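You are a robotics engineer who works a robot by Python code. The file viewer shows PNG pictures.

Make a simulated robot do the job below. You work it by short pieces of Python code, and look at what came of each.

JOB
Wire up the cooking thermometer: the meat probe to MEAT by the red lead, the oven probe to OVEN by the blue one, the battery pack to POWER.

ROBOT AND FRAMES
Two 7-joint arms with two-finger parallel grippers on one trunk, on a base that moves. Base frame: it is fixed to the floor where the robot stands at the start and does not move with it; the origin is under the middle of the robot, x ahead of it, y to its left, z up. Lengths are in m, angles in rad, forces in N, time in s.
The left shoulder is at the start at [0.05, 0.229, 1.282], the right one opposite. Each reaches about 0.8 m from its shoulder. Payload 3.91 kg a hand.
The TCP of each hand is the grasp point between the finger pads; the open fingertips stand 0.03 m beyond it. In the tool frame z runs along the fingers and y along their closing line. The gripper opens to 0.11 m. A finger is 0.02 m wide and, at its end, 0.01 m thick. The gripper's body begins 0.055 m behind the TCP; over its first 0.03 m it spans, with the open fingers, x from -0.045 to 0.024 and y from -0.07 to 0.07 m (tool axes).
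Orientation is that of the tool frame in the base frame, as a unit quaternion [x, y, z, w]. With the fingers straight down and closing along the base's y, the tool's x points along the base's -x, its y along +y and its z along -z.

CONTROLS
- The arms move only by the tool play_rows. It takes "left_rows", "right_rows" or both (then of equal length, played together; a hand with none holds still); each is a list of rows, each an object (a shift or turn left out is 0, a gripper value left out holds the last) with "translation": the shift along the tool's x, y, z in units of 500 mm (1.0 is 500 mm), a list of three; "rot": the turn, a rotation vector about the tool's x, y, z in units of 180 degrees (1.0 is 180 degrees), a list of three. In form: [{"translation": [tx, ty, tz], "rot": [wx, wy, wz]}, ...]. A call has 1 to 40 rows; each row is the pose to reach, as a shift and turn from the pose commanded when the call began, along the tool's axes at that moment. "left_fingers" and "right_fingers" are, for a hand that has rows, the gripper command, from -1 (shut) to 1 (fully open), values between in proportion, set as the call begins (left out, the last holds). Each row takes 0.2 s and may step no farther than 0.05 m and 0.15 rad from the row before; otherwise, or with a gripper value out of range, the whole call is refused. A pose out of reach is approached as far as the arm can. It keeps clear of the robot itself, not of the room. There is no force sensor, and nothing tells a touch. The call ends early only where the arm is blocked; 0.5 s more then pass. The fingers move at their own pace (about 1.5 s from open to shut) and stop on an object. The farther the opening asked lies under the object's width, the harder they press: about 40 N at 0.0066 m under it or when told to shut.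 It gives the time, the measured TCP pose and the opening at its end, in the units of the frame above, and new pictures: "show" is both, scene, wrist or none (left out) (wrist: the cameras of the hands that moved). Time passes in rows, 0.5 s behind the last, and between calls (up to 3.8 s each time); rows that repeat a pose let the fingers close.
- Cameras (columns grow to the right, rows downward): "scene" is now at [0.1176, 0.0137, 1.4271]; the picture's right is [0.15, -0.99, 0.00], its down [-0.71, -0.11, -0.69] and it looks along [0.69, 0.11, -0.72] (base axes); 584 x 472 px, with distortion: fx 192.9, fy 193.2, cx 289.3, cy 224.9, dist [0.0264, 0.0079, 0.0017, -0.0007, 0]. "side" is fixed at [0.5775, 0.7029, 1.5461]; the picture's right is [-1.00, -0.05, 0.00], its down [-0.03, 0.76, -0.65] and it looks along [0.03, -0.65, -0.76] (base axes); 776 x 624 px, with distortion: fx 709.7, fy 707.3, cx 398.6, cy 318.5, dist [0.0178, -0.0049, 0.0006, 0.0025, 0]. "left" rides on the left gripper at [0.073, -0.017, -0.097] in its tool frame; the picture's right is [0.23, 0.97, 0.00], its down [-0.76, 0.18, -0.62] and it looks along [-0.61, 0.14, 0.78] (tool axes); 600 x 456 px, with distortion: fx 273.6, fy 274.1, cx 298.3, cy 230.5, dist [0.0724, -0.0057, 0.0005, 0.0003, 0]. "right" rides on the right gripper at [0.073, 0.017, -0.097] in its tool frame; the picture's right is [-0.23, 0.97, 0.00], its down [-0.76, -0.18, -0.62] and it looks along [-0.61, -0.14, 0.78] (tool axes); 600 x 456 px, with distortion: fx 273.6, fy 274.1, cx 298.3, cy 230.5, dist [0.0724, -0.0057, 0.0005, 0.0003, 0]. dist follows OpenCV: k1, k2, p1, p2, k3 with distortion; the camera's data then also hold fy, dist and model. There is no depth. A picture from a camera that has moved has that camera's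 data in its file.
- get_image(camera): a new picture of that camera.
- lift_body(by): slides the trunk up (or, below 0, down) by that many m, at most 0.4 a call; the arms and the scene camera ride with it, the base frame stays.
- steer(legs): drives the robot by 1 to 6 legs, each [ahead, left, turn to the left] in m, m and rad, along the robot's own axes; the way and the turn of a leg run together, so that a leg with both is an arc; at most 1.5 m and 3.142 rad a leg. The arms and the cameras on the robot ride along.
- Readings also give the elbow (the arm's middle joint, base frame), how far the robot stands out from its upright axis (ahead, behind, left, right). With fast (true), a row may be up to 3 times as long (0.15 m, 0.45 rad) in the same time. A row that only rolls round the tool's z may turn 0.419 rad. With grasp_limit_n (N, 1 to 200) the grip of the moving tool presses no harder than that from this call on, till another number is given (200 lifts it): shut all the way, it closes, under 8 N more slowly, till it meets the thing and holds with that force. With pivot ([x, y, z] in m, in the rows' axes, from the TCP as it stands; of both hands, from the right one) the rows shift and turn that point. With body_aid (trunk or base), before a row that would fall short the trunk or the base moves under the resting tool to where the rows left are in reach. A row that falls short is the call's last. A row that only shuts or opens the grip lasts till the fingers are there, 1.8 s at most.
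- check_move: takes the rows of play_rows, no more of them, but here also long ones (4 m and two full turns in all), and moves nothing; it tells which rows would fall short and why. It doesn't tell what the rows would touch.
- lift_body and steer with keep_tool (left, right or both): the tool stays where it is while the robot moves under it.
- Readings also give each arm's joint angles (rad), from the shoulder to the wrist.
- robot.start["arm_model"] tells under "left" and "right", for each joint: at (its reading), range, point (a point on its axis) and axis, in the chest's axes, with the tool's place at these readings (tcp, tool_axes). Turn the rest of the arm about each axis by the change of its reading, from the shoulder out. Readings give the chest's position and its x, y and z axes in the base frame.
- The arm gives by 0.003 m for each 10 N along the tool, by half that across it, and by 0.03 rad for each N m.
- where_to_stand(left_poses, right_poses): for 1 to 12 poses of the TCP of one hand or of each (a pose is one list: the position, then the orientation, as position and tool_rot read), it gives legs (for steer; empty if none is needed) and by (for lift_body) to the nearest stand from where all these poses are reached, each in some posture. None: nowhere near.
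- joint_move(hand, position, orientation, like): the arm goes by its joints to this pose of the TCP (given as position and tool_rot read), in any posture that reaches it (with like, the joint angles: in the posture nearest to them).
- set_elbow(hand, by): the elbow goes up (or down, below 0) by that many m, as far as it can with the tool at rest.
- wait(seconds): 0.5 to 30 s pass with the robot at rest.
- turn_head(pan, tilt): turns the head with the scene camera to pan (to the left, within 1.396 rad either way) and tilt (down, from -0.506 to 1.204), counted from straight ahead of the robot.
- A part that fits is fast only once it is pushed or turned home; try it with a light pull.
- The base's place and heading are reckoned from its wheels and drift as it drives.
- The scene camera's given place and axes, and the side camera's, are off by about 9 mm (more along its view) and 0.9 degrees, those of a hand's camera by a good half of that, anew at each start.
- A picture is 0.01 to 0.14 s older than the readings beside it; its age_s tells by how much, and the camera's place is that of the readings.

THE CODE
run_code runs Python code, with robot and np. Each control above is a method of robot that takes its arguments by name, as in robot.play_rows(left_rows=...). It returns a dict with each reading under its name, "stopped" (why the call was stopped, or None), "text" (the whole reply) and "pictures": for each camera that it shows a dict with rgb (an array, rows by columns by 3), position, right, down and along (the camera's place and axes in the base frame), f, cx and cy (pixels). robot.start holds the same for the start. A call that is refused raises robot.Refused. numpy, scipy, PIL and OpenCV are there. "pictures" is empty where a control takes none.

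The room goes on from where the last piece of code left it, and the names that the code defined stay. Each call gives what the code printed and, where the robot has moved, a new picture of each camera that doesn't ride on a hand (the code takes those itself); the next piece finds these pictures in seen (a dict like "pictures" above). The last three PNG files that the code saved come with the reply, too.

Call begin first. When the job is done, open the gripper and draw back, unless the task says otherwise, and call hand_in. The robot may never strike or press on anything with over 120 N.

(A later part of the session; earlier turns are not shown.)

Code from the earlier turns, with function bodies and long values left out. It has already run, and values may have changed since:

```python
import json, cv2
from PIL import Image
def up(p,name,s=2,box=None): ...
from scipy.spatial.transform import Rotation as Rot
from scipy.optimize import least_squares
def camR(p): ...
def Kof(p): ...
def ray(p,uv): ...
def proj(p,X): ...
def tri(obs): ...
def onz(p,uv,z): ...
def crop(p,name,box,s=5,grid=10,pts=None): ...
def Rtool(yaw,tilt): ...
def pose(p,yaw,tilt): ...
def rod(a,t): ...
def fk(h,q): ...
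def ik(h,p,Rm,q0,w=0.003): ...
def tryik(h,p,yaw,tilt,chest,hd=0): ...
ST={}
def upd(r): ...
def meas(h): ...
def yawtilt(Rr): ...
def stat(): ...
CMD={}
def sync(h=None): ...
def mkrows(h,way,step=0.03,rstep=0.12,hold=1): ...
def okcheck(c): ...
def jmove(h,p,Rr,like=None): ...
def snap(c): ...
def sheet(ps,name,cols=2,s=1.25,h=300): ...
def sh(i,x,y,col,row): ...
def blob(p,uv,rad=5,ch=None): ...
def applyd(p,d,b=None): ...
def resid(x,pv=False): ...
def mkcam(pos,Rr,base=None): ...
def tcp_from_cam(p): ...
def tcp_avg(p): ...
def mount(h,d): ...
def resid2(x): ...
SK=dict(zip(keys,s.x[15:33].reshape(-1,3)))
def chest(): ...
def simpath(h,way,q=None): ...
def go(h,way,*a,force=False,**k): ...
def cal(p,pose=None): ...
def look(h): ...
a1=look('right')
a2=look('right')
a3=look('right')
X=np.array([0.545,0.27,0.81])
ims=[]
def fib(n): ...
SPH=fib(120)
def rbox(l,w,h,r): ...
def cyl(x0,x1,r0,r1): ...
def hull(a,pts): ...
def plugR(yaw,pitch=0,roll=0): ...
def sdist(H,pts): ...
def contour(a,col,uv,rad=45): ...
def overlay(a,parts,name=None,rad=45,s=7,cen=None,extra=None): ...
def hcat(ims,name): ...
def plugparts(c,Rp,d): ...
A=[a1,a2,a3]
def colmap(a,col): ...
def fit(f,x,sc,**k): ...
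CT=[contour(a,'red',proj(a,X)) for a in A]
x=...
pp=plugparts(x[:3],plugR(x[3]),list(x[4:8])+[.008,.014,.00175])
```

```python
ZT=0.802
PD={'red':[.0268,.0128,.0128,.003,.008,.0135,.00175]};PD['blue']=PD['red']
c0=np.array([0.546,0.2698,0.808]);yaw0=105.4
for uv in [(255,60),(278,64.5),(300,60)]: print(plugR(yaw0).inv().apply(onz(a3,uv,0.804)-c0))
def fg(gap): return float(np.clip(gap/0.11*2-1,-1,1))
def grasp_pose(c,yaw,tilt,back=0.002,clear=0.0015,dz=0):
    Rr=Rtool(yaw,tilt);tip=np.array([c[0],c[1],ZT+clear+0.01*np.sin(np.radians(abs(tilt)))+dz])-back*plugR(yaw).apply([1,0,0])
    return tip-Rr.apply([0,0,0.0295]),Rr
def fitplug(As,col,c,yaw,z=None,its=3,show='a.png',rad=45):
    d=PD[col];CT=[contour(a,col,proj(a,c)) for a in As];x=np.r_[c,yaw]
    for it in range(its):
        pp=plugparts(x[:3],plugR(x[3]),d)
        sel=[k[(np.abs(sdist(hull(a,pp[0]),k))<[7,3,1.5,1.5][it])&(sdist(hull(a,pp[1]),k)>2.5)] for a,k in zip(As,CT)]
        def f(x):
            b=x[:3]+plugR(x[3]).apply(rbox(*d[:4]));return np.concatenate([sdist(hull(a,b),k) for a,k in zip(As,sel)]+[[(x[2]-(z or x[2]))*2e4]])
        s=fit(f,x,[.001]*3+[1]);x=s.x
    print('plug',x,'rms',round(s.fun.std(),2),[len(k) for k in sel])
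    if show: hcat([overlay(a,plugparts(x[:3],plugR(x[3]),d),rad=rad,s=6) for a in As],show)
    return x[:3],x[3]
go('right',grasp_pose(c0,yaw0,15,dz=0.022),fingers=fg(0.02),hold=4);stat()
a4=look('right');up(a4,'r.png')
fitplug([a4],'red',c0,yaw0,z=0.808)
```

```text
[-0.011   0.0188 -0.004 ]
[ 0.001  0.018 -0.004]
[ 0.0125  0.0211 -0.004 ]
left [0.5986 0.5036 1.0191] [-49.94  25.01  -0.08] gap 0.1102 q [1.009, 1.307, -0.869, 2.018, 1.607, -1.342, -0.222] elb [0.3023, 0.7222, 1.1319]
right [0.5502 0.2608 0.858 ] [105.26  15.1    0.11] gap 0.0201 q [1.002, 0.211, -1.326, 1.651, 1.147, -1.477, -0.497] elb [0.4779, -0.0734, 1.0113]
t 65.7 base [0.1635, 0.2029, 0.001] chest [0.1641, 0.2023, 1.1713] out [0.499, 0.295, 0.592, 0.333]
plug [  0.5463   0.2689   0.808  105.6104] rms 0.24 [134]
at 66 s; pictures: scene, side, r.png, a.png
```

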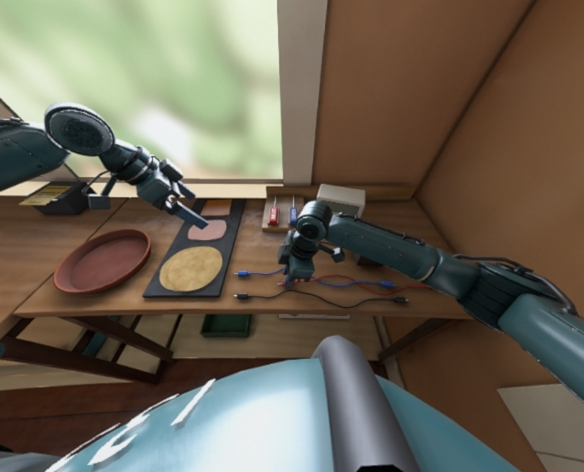

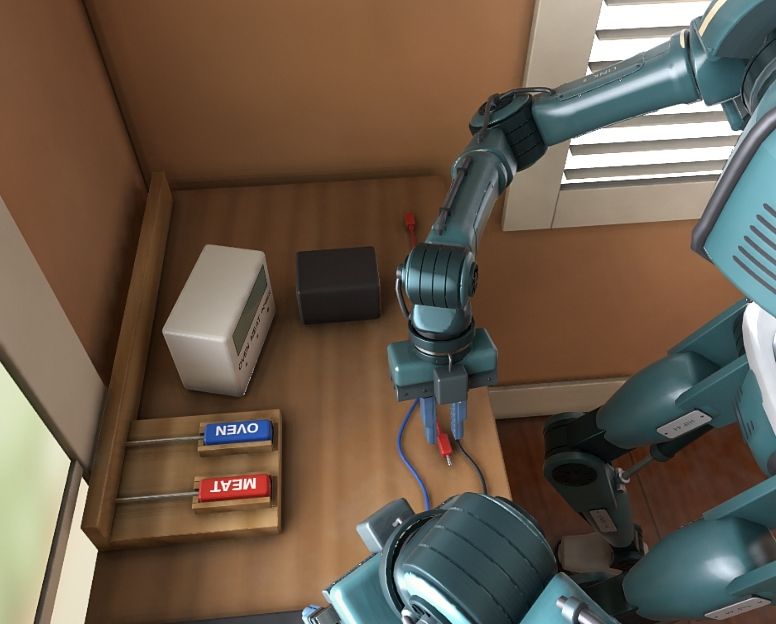

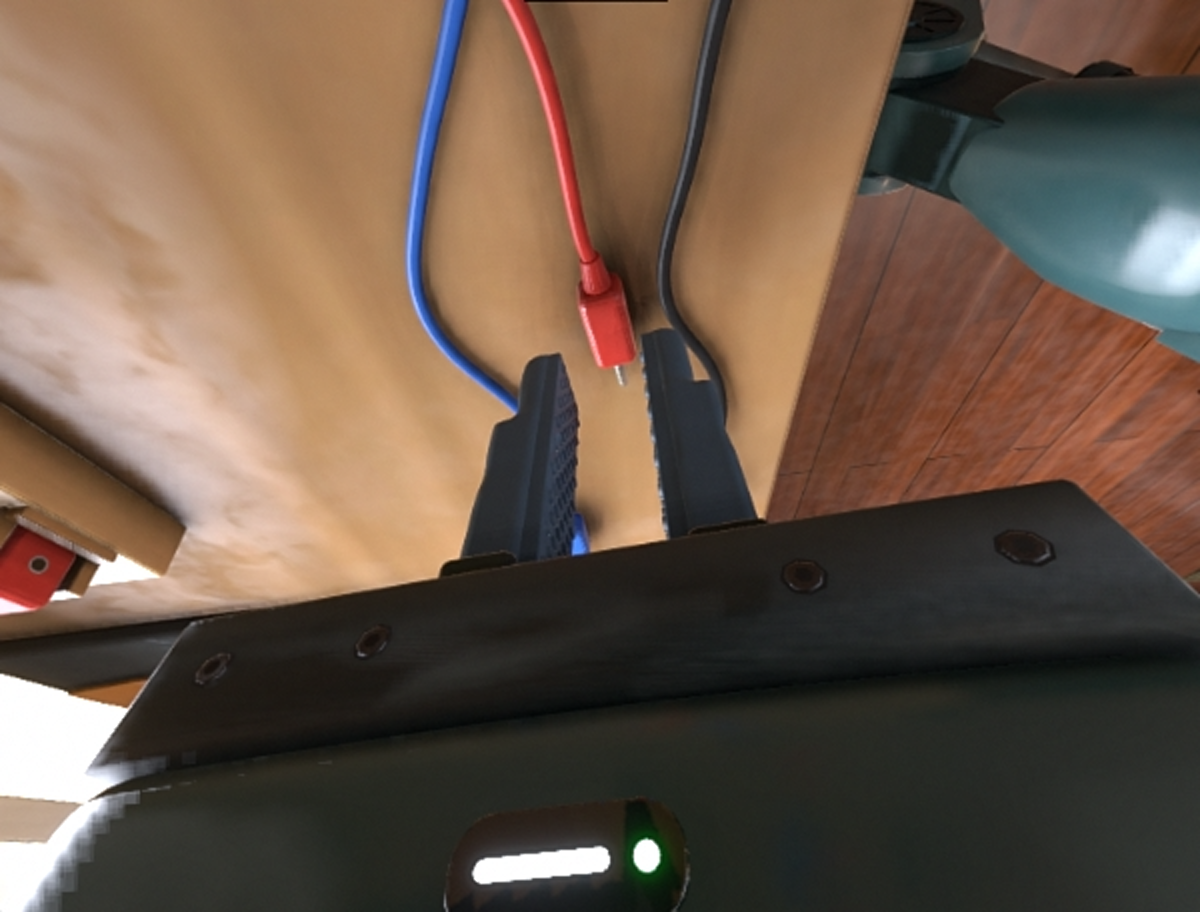

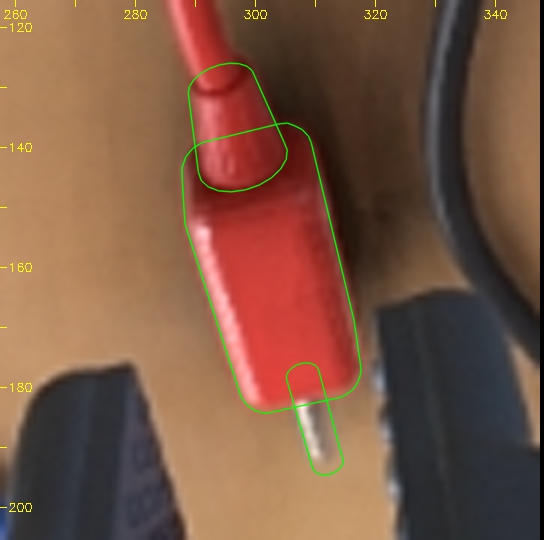

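```python
c0=np.array([0.5462,0.2694,0.808]);side=plugR(yaw0).apply([0,1,0])
go('right',grasp_pose(c0-0.0005*side,yaw0,15,dz=0.012),fingers=fg(0.0168),hold=3)
go('right',grasp_pose(c0-0.0005*side,yaw0,15),step=0.004,hold=2)
a5=look('right');print(a5['T'][0]-CMD['right'][0],ST['right_finger_gap'])
crop(a5,'a.png',(240,120,380,260),6)
c,y=fitplug([a5],'red',c0,yaw0,z=0.808,show='b.png')
print('in tool',a5['T'][1].inv().apply(c-a5['T'][0]))
```

```text
[0.0014 0.0011 0.0002] 0.0173
plug [  0.5469   0.2682   0.808  102.038 ] rms 0.44 [131]
in tool [-0.0003  0.0018  0.0278]
at 68 s; pictures: scene, side, a.png, b.png
```

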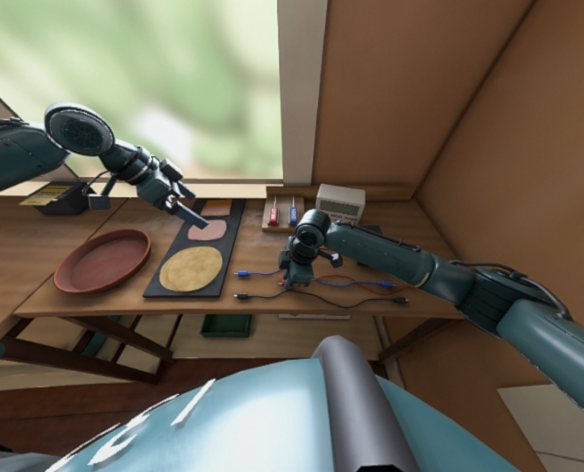

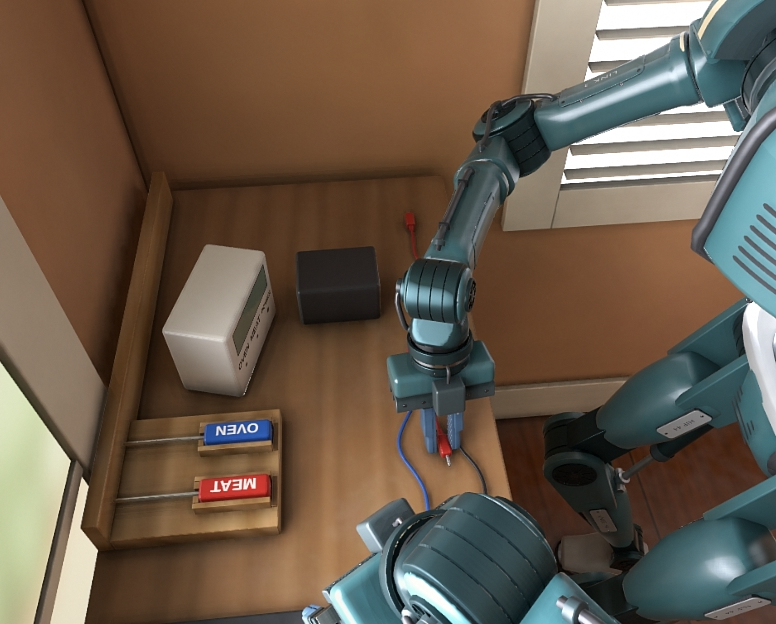

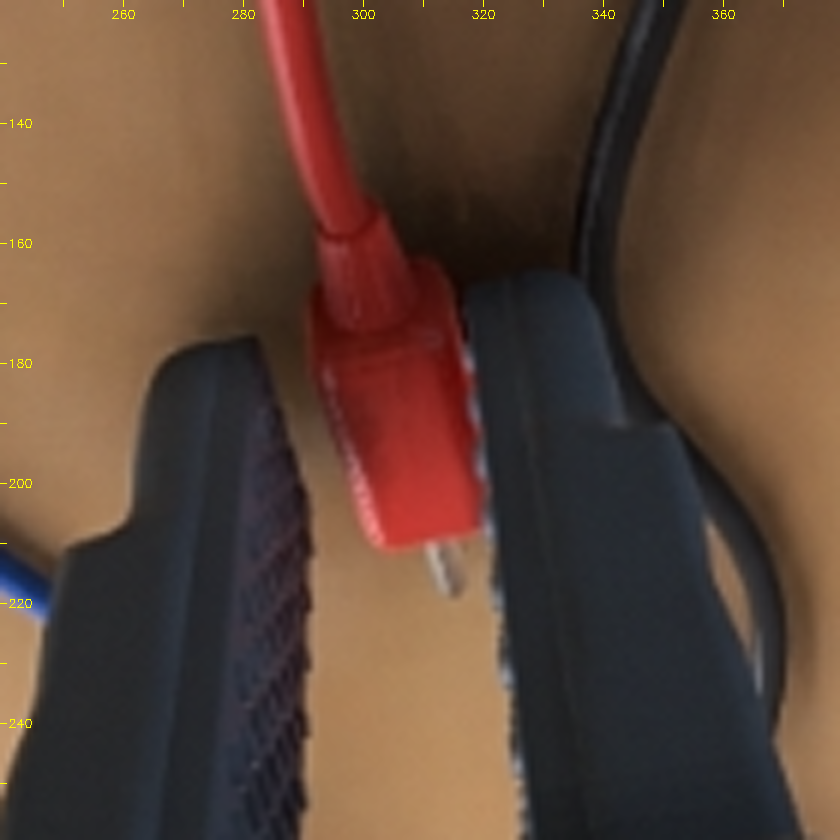

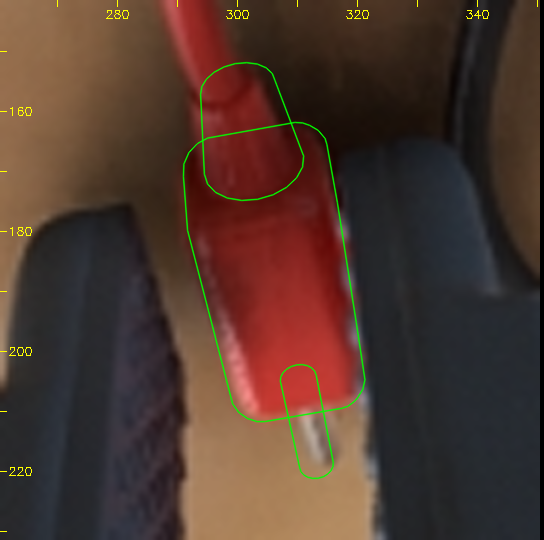

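```python
def rel(h,d,**k):
    p,Rr=CMD[h];return go(h,(p+np.array(d,float),Rr),**k)
def grip(h,f,n=3,**k):
    r=upd(robot.play_rows(**{h+'_rows':[{}]*n,h+'_fingers':f},**k));return ST[h+'_finger_gap']
fw=plugR(yaw0).apply([1,0,0])
rel('right',-0.0015*fw+0.0008*side,hold=1)
try: print(grip('right',-1))
except Exception as e: print(e)
g0=look('right')
rel('right',[0,0,0.045],step=0.015,hold=2);print(ST['right_finger_gap'])
g1=look('right')
hcat([crop(g0,None,(260,130,350,240),7),crop(g1,None,(260,130,350,240),7)],'a.png')
```

```text
0.0119
0.0119
at 70 s; pictures: scene, side, a.png
```

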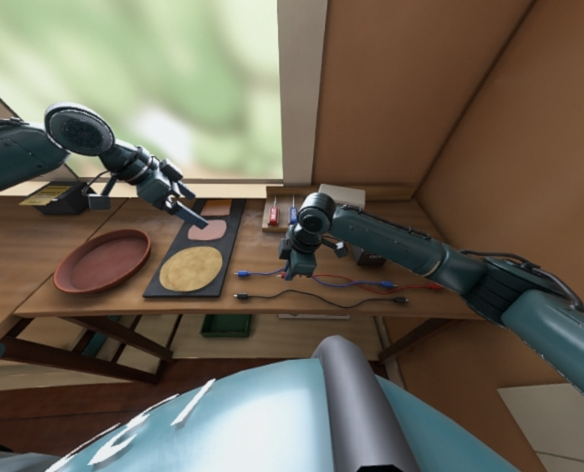

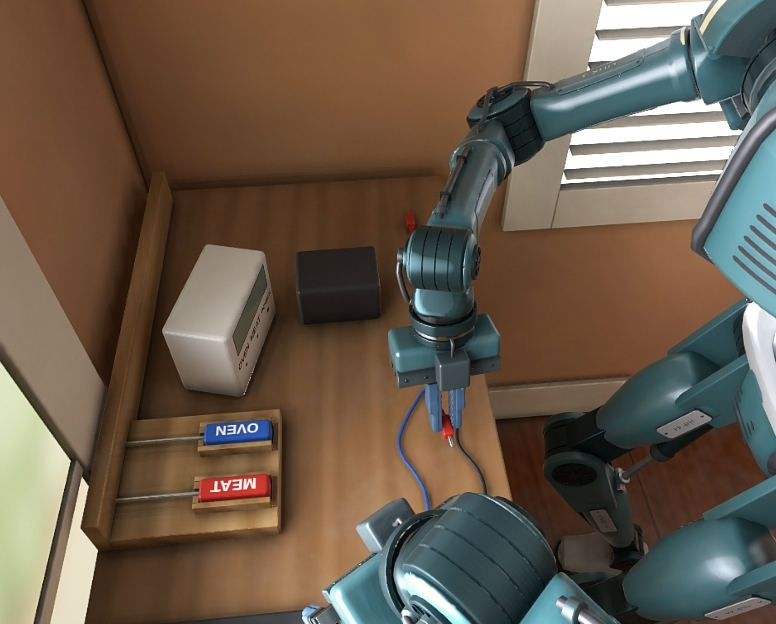

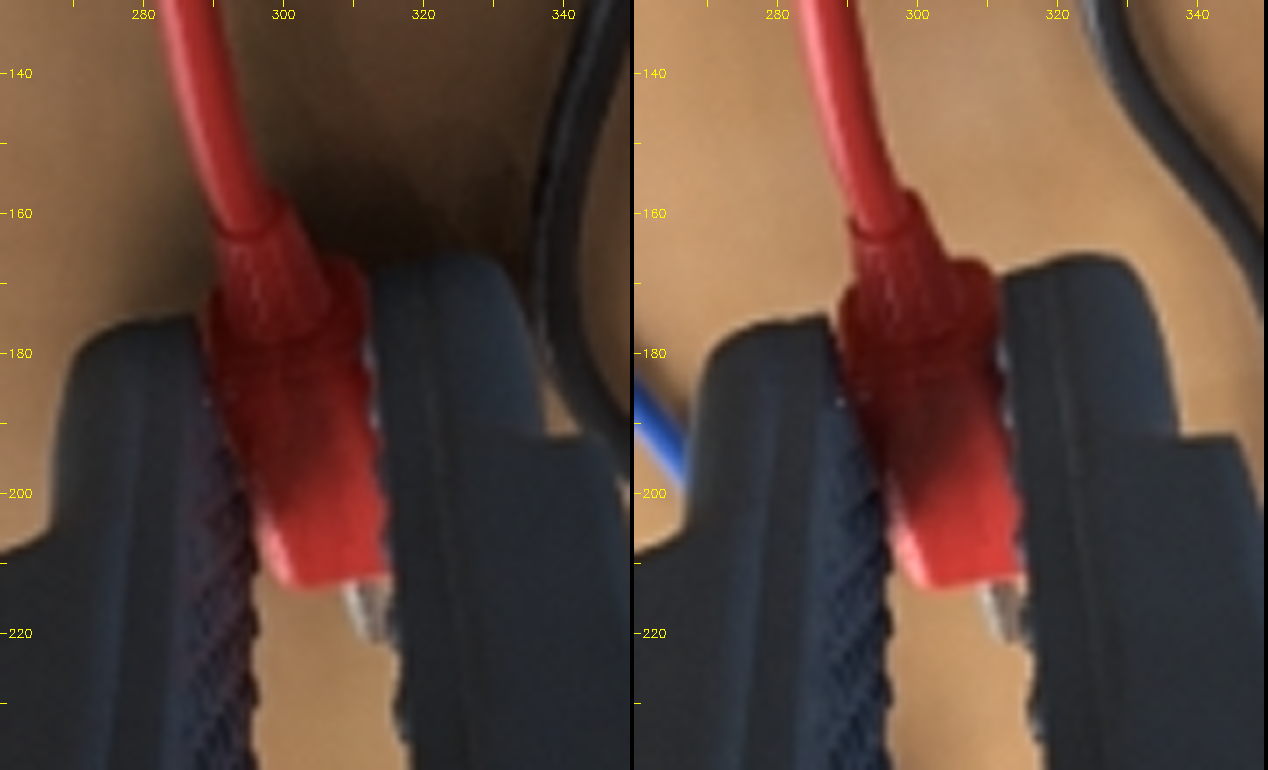

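```python
def totool(a,X): return a['T'][1].inv().apply(np.array(X)-a['T'][0])
def frtool(a,x): return a['T'][0]+a['T'][1].apply(x)
tip=totool(g0,onz(g0,(313.3,220.5),0.808));bt=totool(g0,onz(g0,(296.2,160.5),0.808));print(tip,bt,np.linalg.norm(tip-bt))
TIP={'right':np.array([tip[0],0,tip[2]])}
YP=8.2;YT=-7.4
def inspose(h,S_,yaw,d,tilt=15,off=(0,0)):
    Rr=Rtool(yaw,tilt);P_=np.array(S_)+plugR(yaw).apply([d,off[0],off[1]]);return P_-Rr.apply(TIP[h]),Rr
way=[((0.61,0.30,0.885),Rtool(50,15)),inspose('right',SK['pm'],YP,-0.03),inspose('right',SK['pm'],YP,0.02)]
rows,_=mkrows('right',way);print(robot.check_move(right_rows=rows)['text']);print(simpath('right',way)[-1])
go('left',((0.64,0.58,1.02),Rtool(-70,25)))
go('right',way[:1],step=0.02,rstep=0.1)
```

```text
[-0.0281  0.      0.0358] [0.0181 0.0005 0.0233] 0.04791487013371294
every row is in reach
(array([0.4792, 0.1122, 1.0859]), np.float64(0.11113998069857317), array([ 1.2455, -0.3973, -1.3852,  0.527 ,  0.9613, -1.2816,  0.8161]))
at 74 s; pictures: scene, side
```

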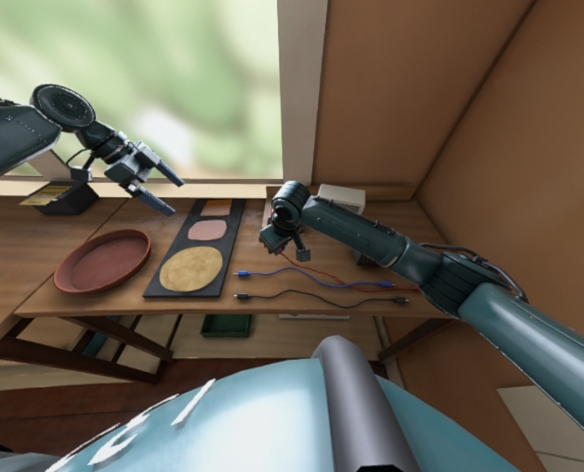

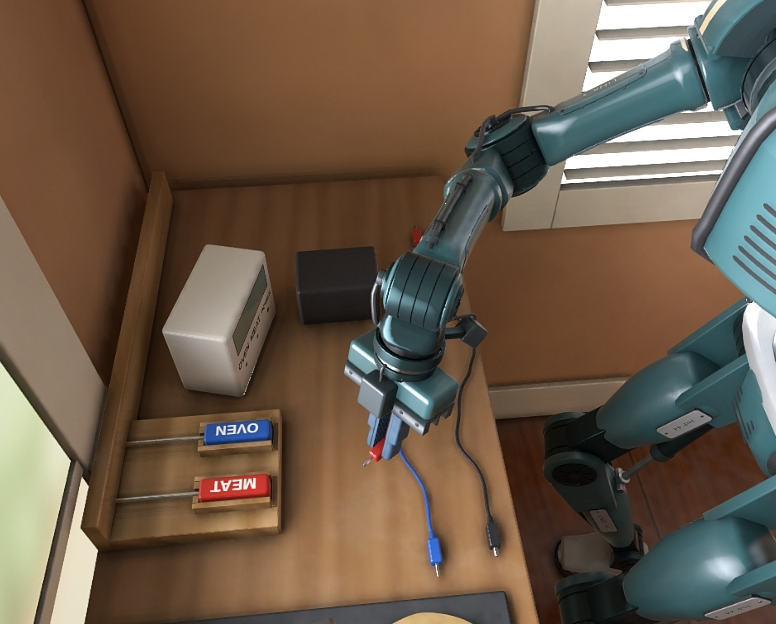

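```python
go('right',inspose('right',SK['pm'],YP,-0.025),step=0.015,rstep=0.1,hold=3);stat()
b1=look('right');up(b1,'r.png')
up(snap('scene'),'a.png',5,(220,180,460,320))
```

```text
left [0.6374 0.5794 1.0197] [-69.83  24.95  -0.04] gap 0.1102 q [1.051, 1.222, -0.84, 1.59, 1.747, -1.541, -0.901] elb [0.3237, 0.7167, 1.1211]
right [0.6804 0.3365 0.8611] [ 8.19 14.85 -0.14] gap 0.0119 q [1.052, -0.272, -1.173, 0.929, 0.639, -1.497, 0.923] elb [0.4766, 0.0759, 1.0299]
t 76.0 base [0.1635, 0.2029, 0.001] chest [0.1641, 0.2023, 1.1716] out [0.546, 0.295, 0.578, 0.295]
at 76 s; pictures: scene, side, r.png, a.png
```

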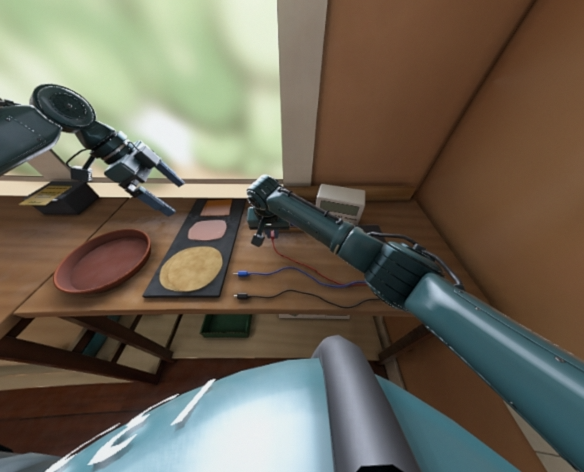

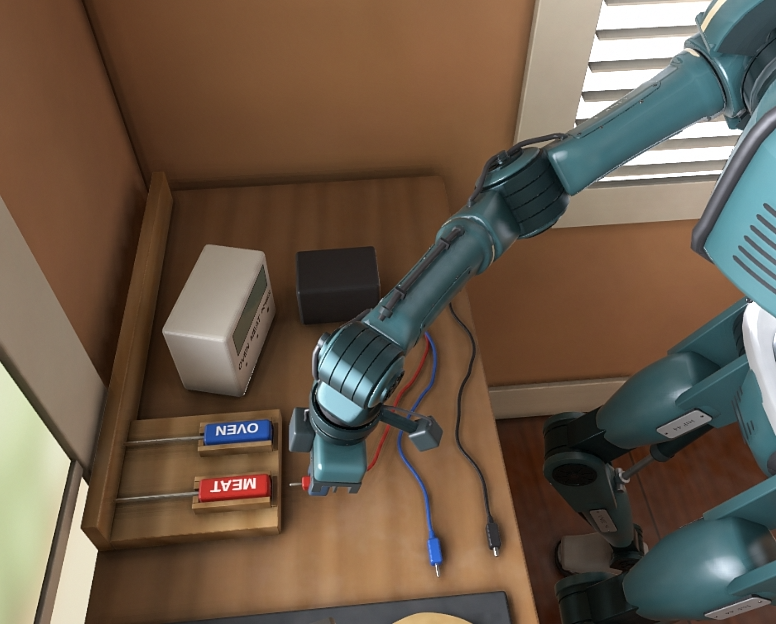

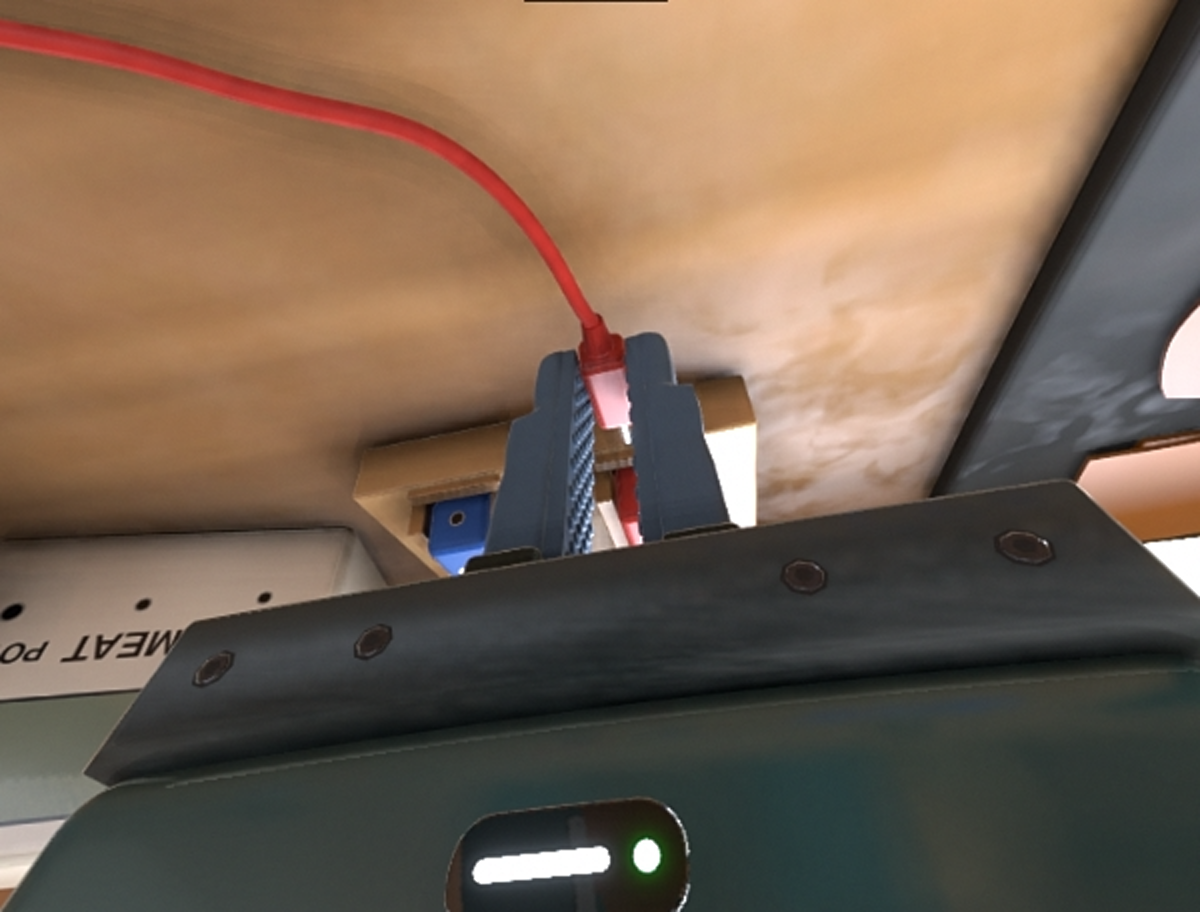

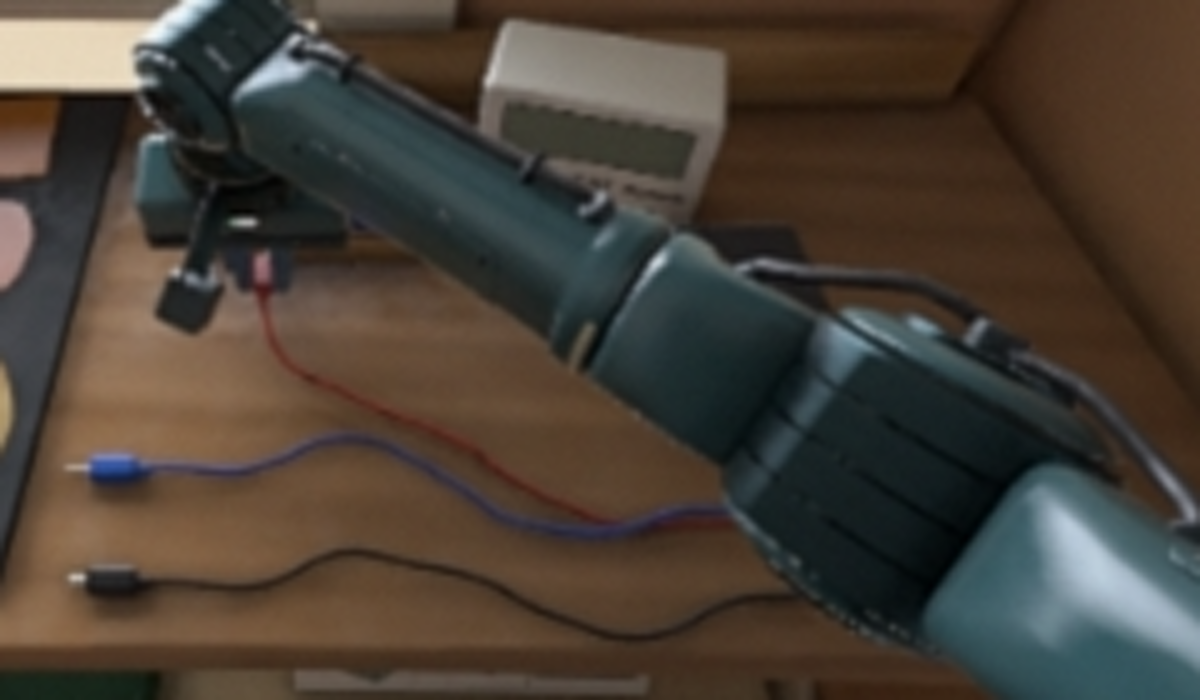

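```python
go('left',((0.655,0.50,0.93),Rtool(-82,30)),fingers=-1)
go('left',((0.655,0.455,0.86),Rtool(-82,30)),step=0.02,hold=3);stat()
l1=look('left');b1=look('right');up(l1,'l.png')
Xt=frtool(b1,TIP['right']);u,v=proj(l1,(Xt+SK['pm'])/2)
crop(l1,'a.png',(u-50,v-35,u+50,v+35),12,5,pts=proj(l1,[Xt,SK['pm']]))
```

```text
left [0.6557 0.4569 0.8579] [-81.97  29.92   0.21] gap 0.0 q [0.836, 0.934, -0.984, 1.525, 1.609, -1.227, -1.049] elb [0.3683, 0.6704, 1.0489]
right [0.6803 0.3363 0.8609] [ 8.19 14.85 -0.14] gap 0.0118 q [1.052, -0.272, -1.173, 0.929, 0.641, -1.499, 0.922] elb [0.4766, 0.0759, 1.0299]
t 79.3 base [0.1635, 0.2029, 0.001] chest [0.1641, 0.2023, 1.1715] out [0.546, 0.295, 0.539, 0.295]
at 79 s; pictures: scene, side, l.png, a.png
```

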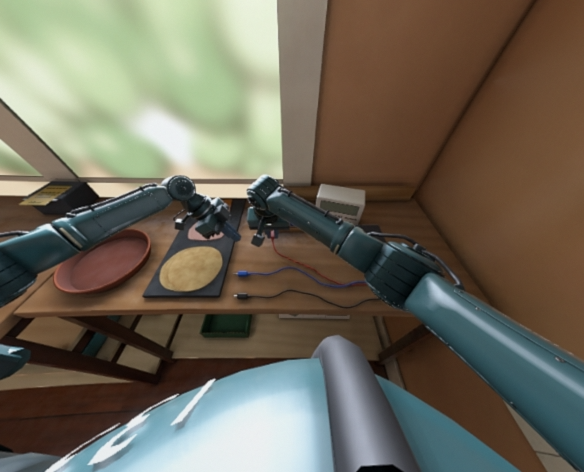

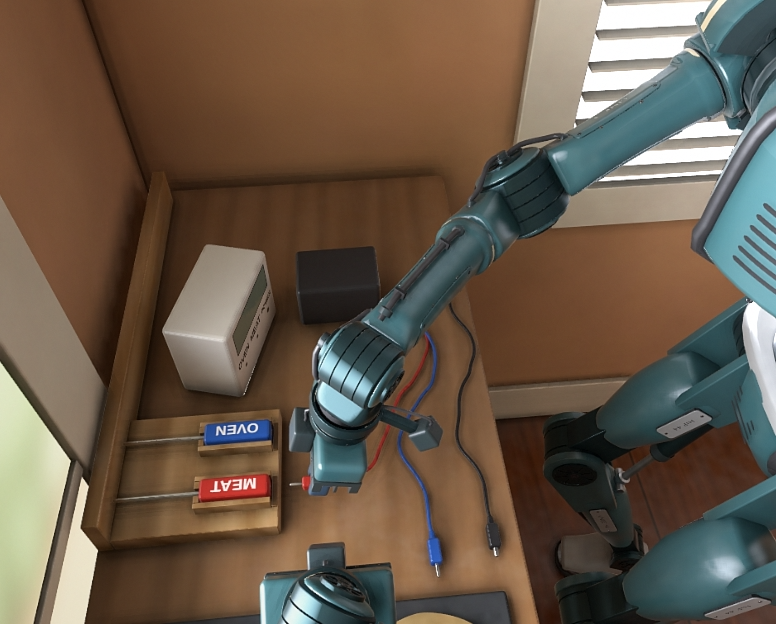

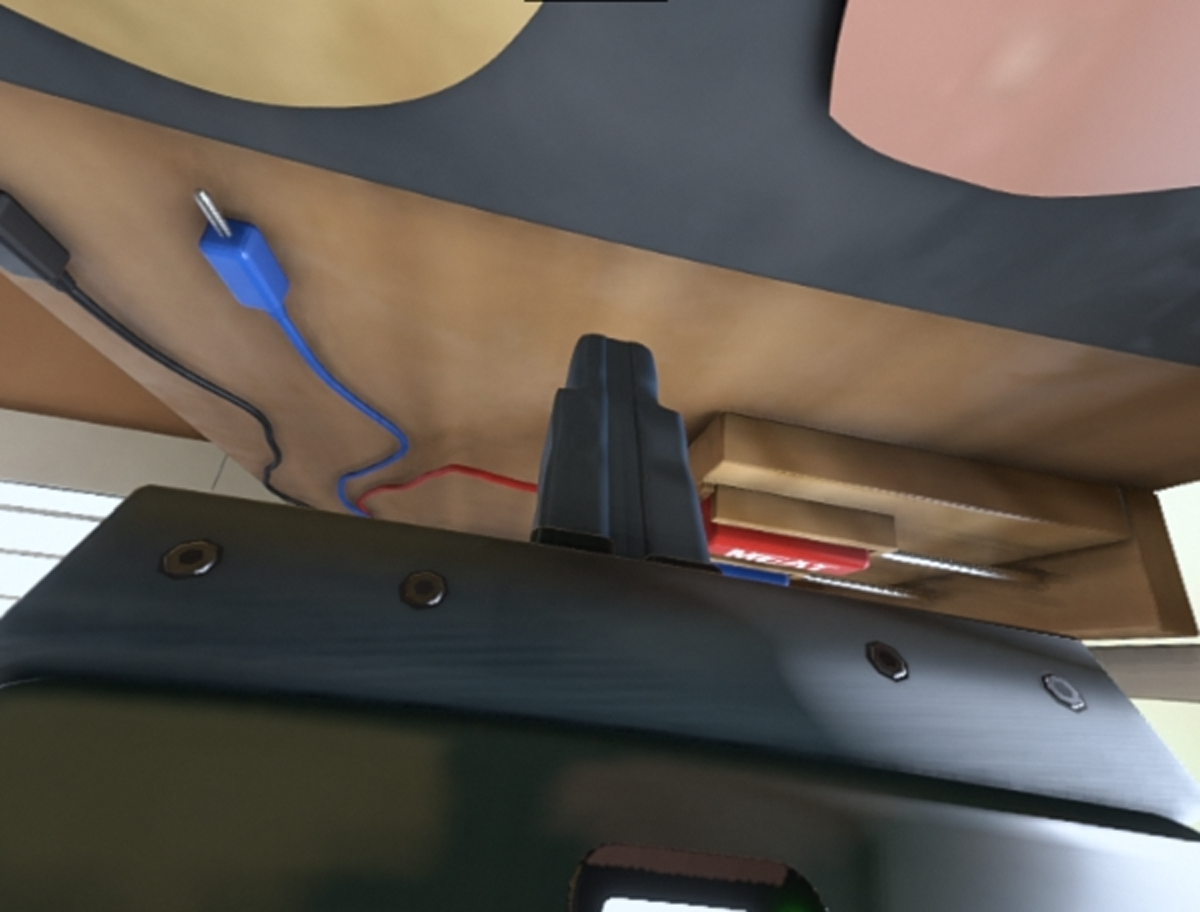

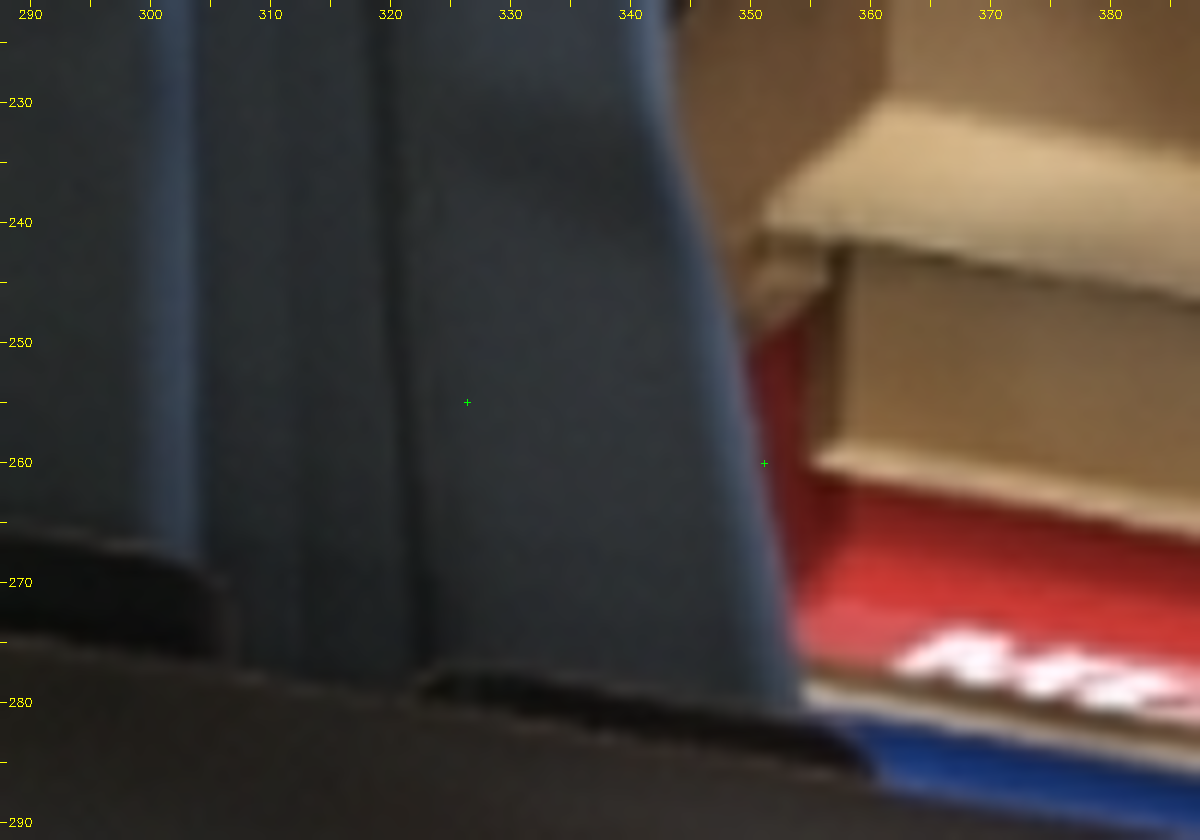

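```python
go('left',((0.655,0.462,0.868),Rtool(-65,32)),step=0.02,hold=3,fingers=1);grip('left',1,4)
l1=look('left');b1=look('right');up(l1,'l.png')
def zoom2(a,Xs,name,w=45,h=28,s=12):
    u,v=proj(a,np.mean(Xs,0));return crop(a,name,(u-w,v-h,u+w,v+h),s,5,pts=proj(a,Xs))
Xt=frtool(b1,TIP['right']);zoom2(l1,[Xt,SK['pm']],'a.png');print(proj(l1,[Xt,SK['pm']]))
```

```text
[[282.2211 237.8251]
 [304.0322 244.6572]]
at 82 s; pictures: scene, side, l.png, a.png
```

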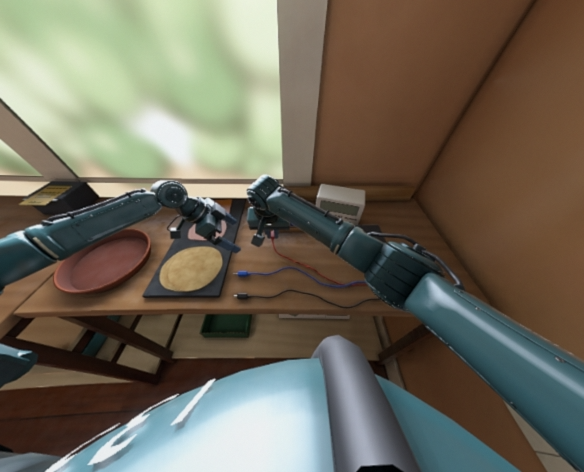

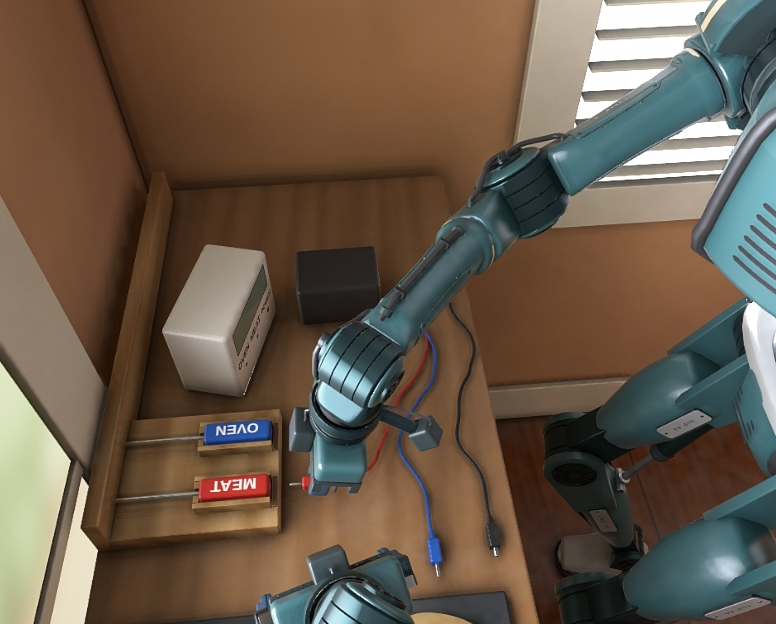

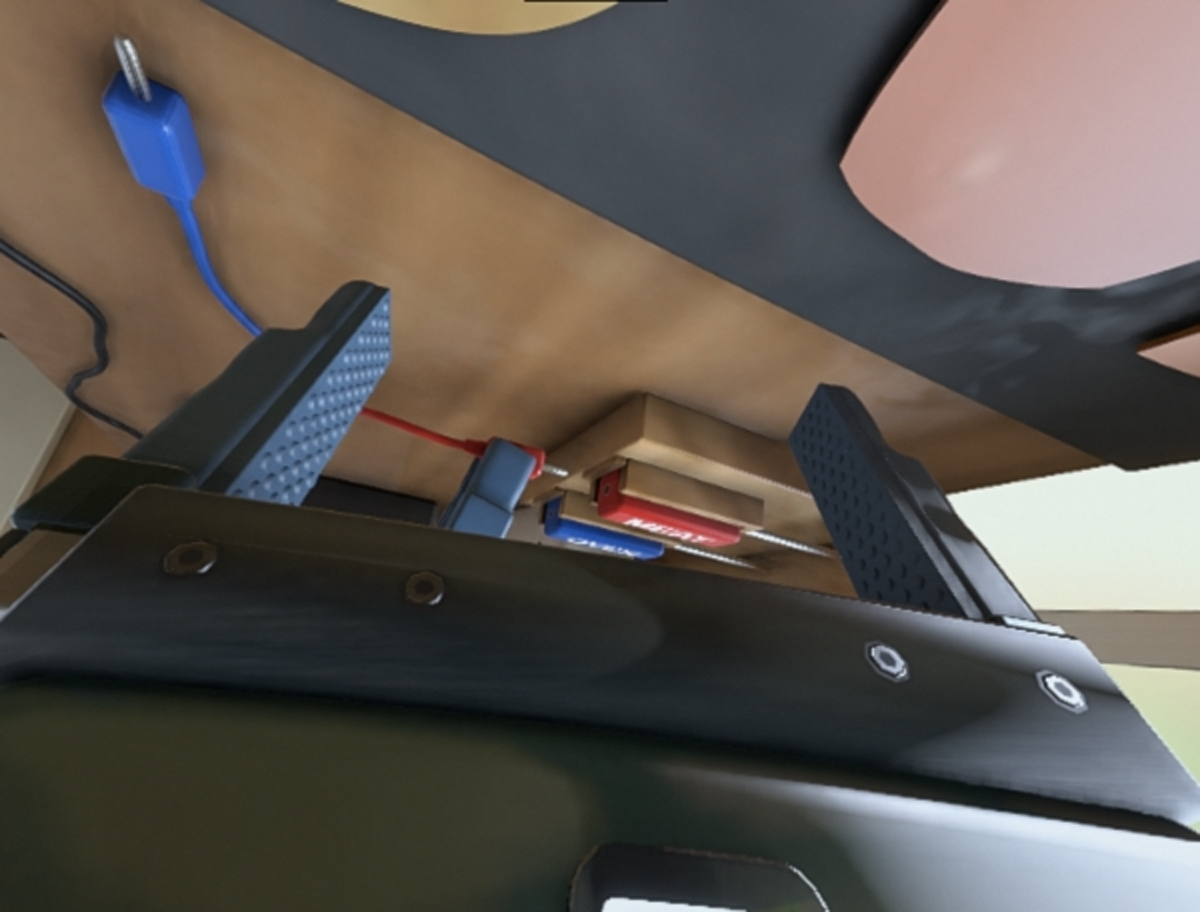

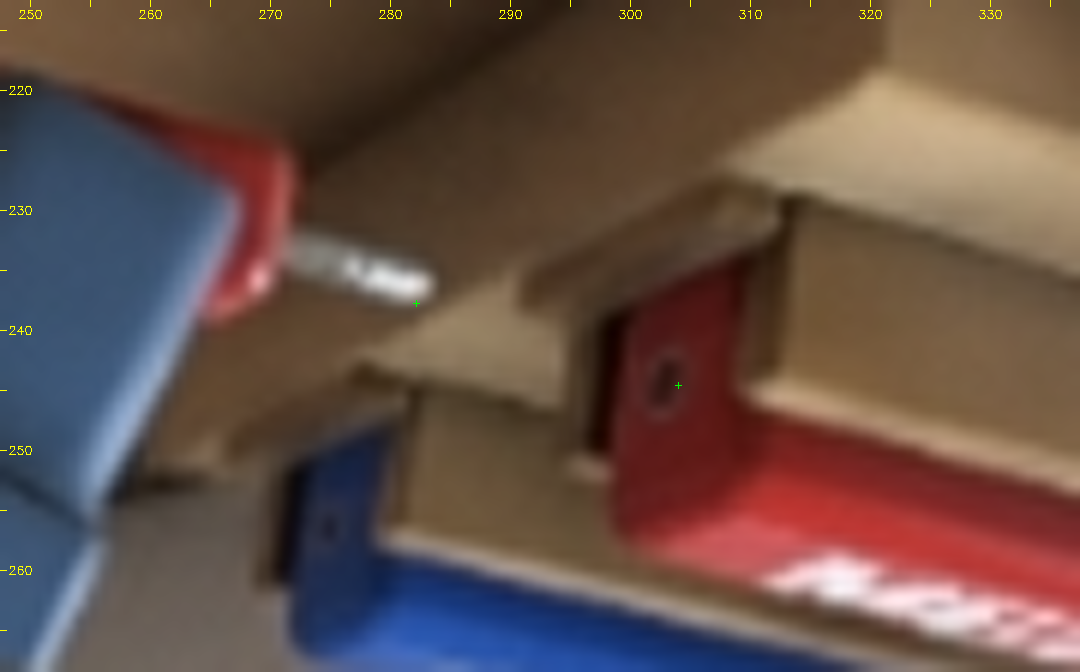

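```python
def refine(a,obs,sp=0.0007,sr=0.002,verbose=True):
    tp,tR=a['T']
    def mk(e): return cal(a,(tp+e[:3],Rot.from_rotvec(e[3:])*tR))
    def f(e):
        c=mk(e);return np.concatenate([(proj(c,X)-np.array(uv))/sg for X,uv,sg in obs]+[e[:3]/sp,e[3:]/sr])
    s=least_squares(lambda z:f((z-1)*1e-3),np.ones(6),diff_step=1e-3);e=(s.x-1)*1e-3
    if verbose: print('refine',a['cam'],np.round(e*1000,2),'res',np.round(s.fun[:-6]*np.repeat([o[2] for o in obs],2),2))
    return mk(e)
def findhole(a,k,rad=5):
    uv=proj(a,SK[k]);w,rd=blob(a,uv,rad);w,rd=blob(a,w,rad);return w
def holes(a,ks): return [(SK[k],findhole(a,k,6 if k=='P' else 5),0.2) for k in ks]
def sockoff(X,k,yaw): return plugR(yaw).inv().apply(np.array(X)-SK[k])*1000
def srel(h,yaw,d,**k):
    k.setdefault('hold',2);k.setdefault('step',0.005);return rel(h,plugR(yaw).apply(np.array(d,float)/1000),**k)
lr=refine(l1,[(SK['pm'],(302.8,244.3),.25),(SK['po'],(274.8,256.3),.3)])
br=refine(b1,holes(b1,['po','O','M']))
Xp,e=tri([(lr,(283.0,236.4)),(br,(313.3,220.5))]);print(e,sockoff(Xp,'pm',YP),totool(br,Xp))
srel('right',YP,[17,0,0])
l1=look('left');b1=look('right');Xt=frtool(b1,TIP['right'])
hcat([zoom2(l1,[Xt,SK['pm']],None,28,22,14),zoom2(b1,[Xt,SK['pm']],None,25,25,14)],'a.png');print(proj(l1,[Xt,SK['pm']]),proj(b1,[Xt,SK['pm']]))
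```

```text
refine left [ 0.83  0.49  0.13  0.06 -0.29  1.27] res [ 0.08  0.04  0.07 -0.01]
refine right [-0.51 -1.    0.14 -1.47 -0.43 -0.41] res [-0.05 -0.08 -0.01  0.05  0.01  0.04]
[array([-0. , -0.1]), array([0. , 0.1])] [-20.6558  -2.9762  -3.3354] [-0.0304 -0.0003  0.0387]
[[297.2016 243.2135]
 [304.063  244.5875]] [[313.2886 220.5022]
 [316.203  226.6939]]
at 83 s; pictures: scene, side, a.png
```

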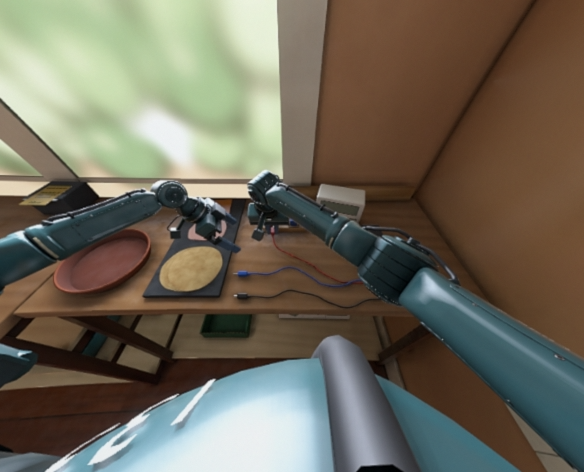

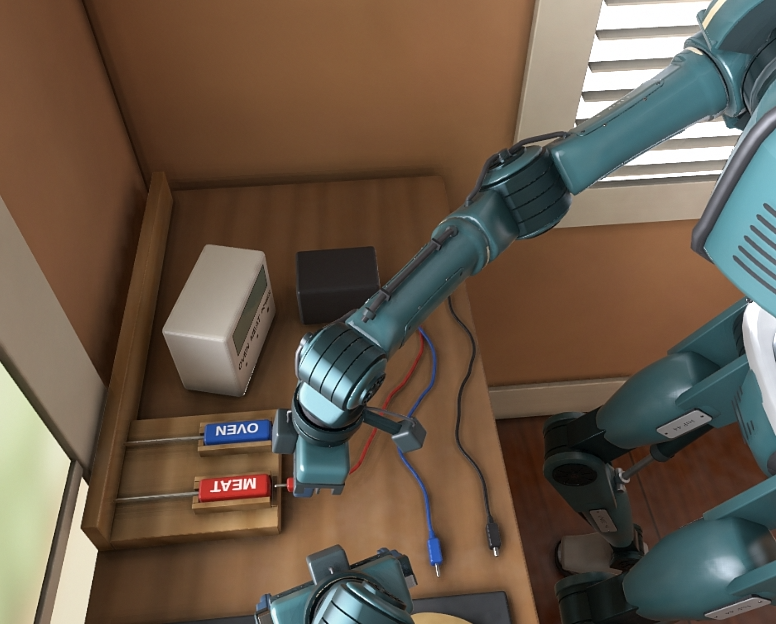

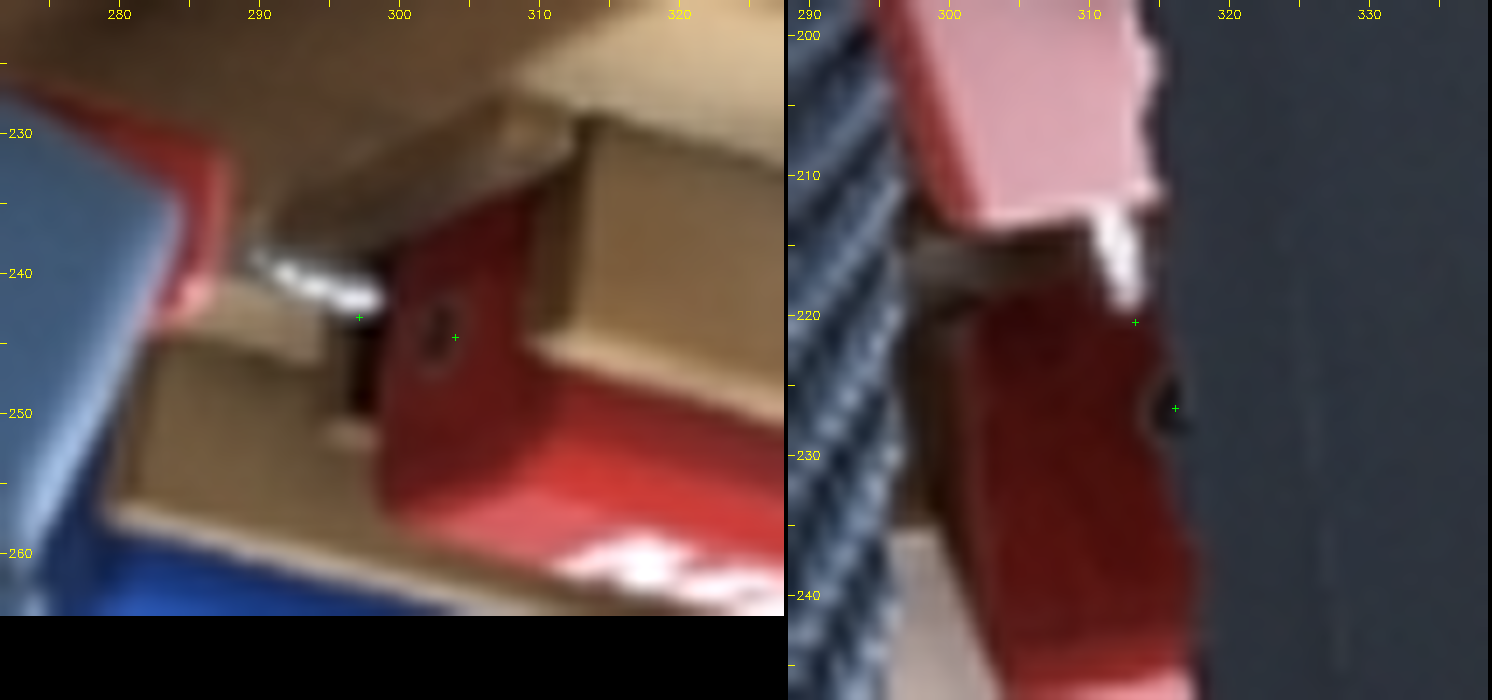

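```python
lr=refine(l1,[(SK['pm'],(302.8,244.3),.25)])
br=refine(b1,holes(b1,['po','O','M'])+[(SK['pm'],(317.2,226.7),.5)])
for ul,ur in [((296.8,241.3),(312.6,218.2)),((296.8,241.8),(312.6,218.2)),((296.3,241.3),(312.6,218.2)),((296.8,241.3),(312.6,217.5)),((296.8,241.3),(313.1,218.2))]:
    Xp,e=tri([(lr,ul),(br,ur)]);print(e,sockoff(Xp,'pm',YP),totool(br,Xp))
print(sockoff(frtool(br,TIP['right']),'pm',YP))
hcat([crop(g1,None,(295,200,325,230),20,5),crop(b1,None,(295,200,325,235),20,5)],'a.png')
```

```text
refine left [ 0.81  0.53  0.09  0.05 -0.26  1.12] res [0.12 0.03]
refine right [-0.35 -0.86  0.24 -0.77 -0.08  0.45] res [-0.13 -0.01  0.01 -0.03  0.03  0.06  0.32 -0.1 ]
[array([-0.1, -0.3]), array([0.1, 0.5])] [-6.2814 -1.813  -2.1224] [-0.0288 -0.0004  0.0388]
[array([-0.2, -0.5]), array([0.2, 0.8])] [-6.3629 -1.7809 -1.7795] [-0.0288 -0.0004  0.0384]
[array([-0.1, -0.2]), array([0.1, 0.3])] [-6.755  -1.7715 -1.8806] [-0.0284 -0.0003  0.0384]
[array([-0.3, -0.5]), array([0.2, 0.8])] [-6.4687 -1.7176 -2.2521] [-0.0286 -0.0003  0.0389]
[array([-0.1, -0.2]), array([0.1, 0.4])] [-6.4117 -1.4854 -1.9823] [-0.0287 -0.0001  0.0386]
[-7.6716 -1.4216  0.5801]
at 83 s; pictures: a.png
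```

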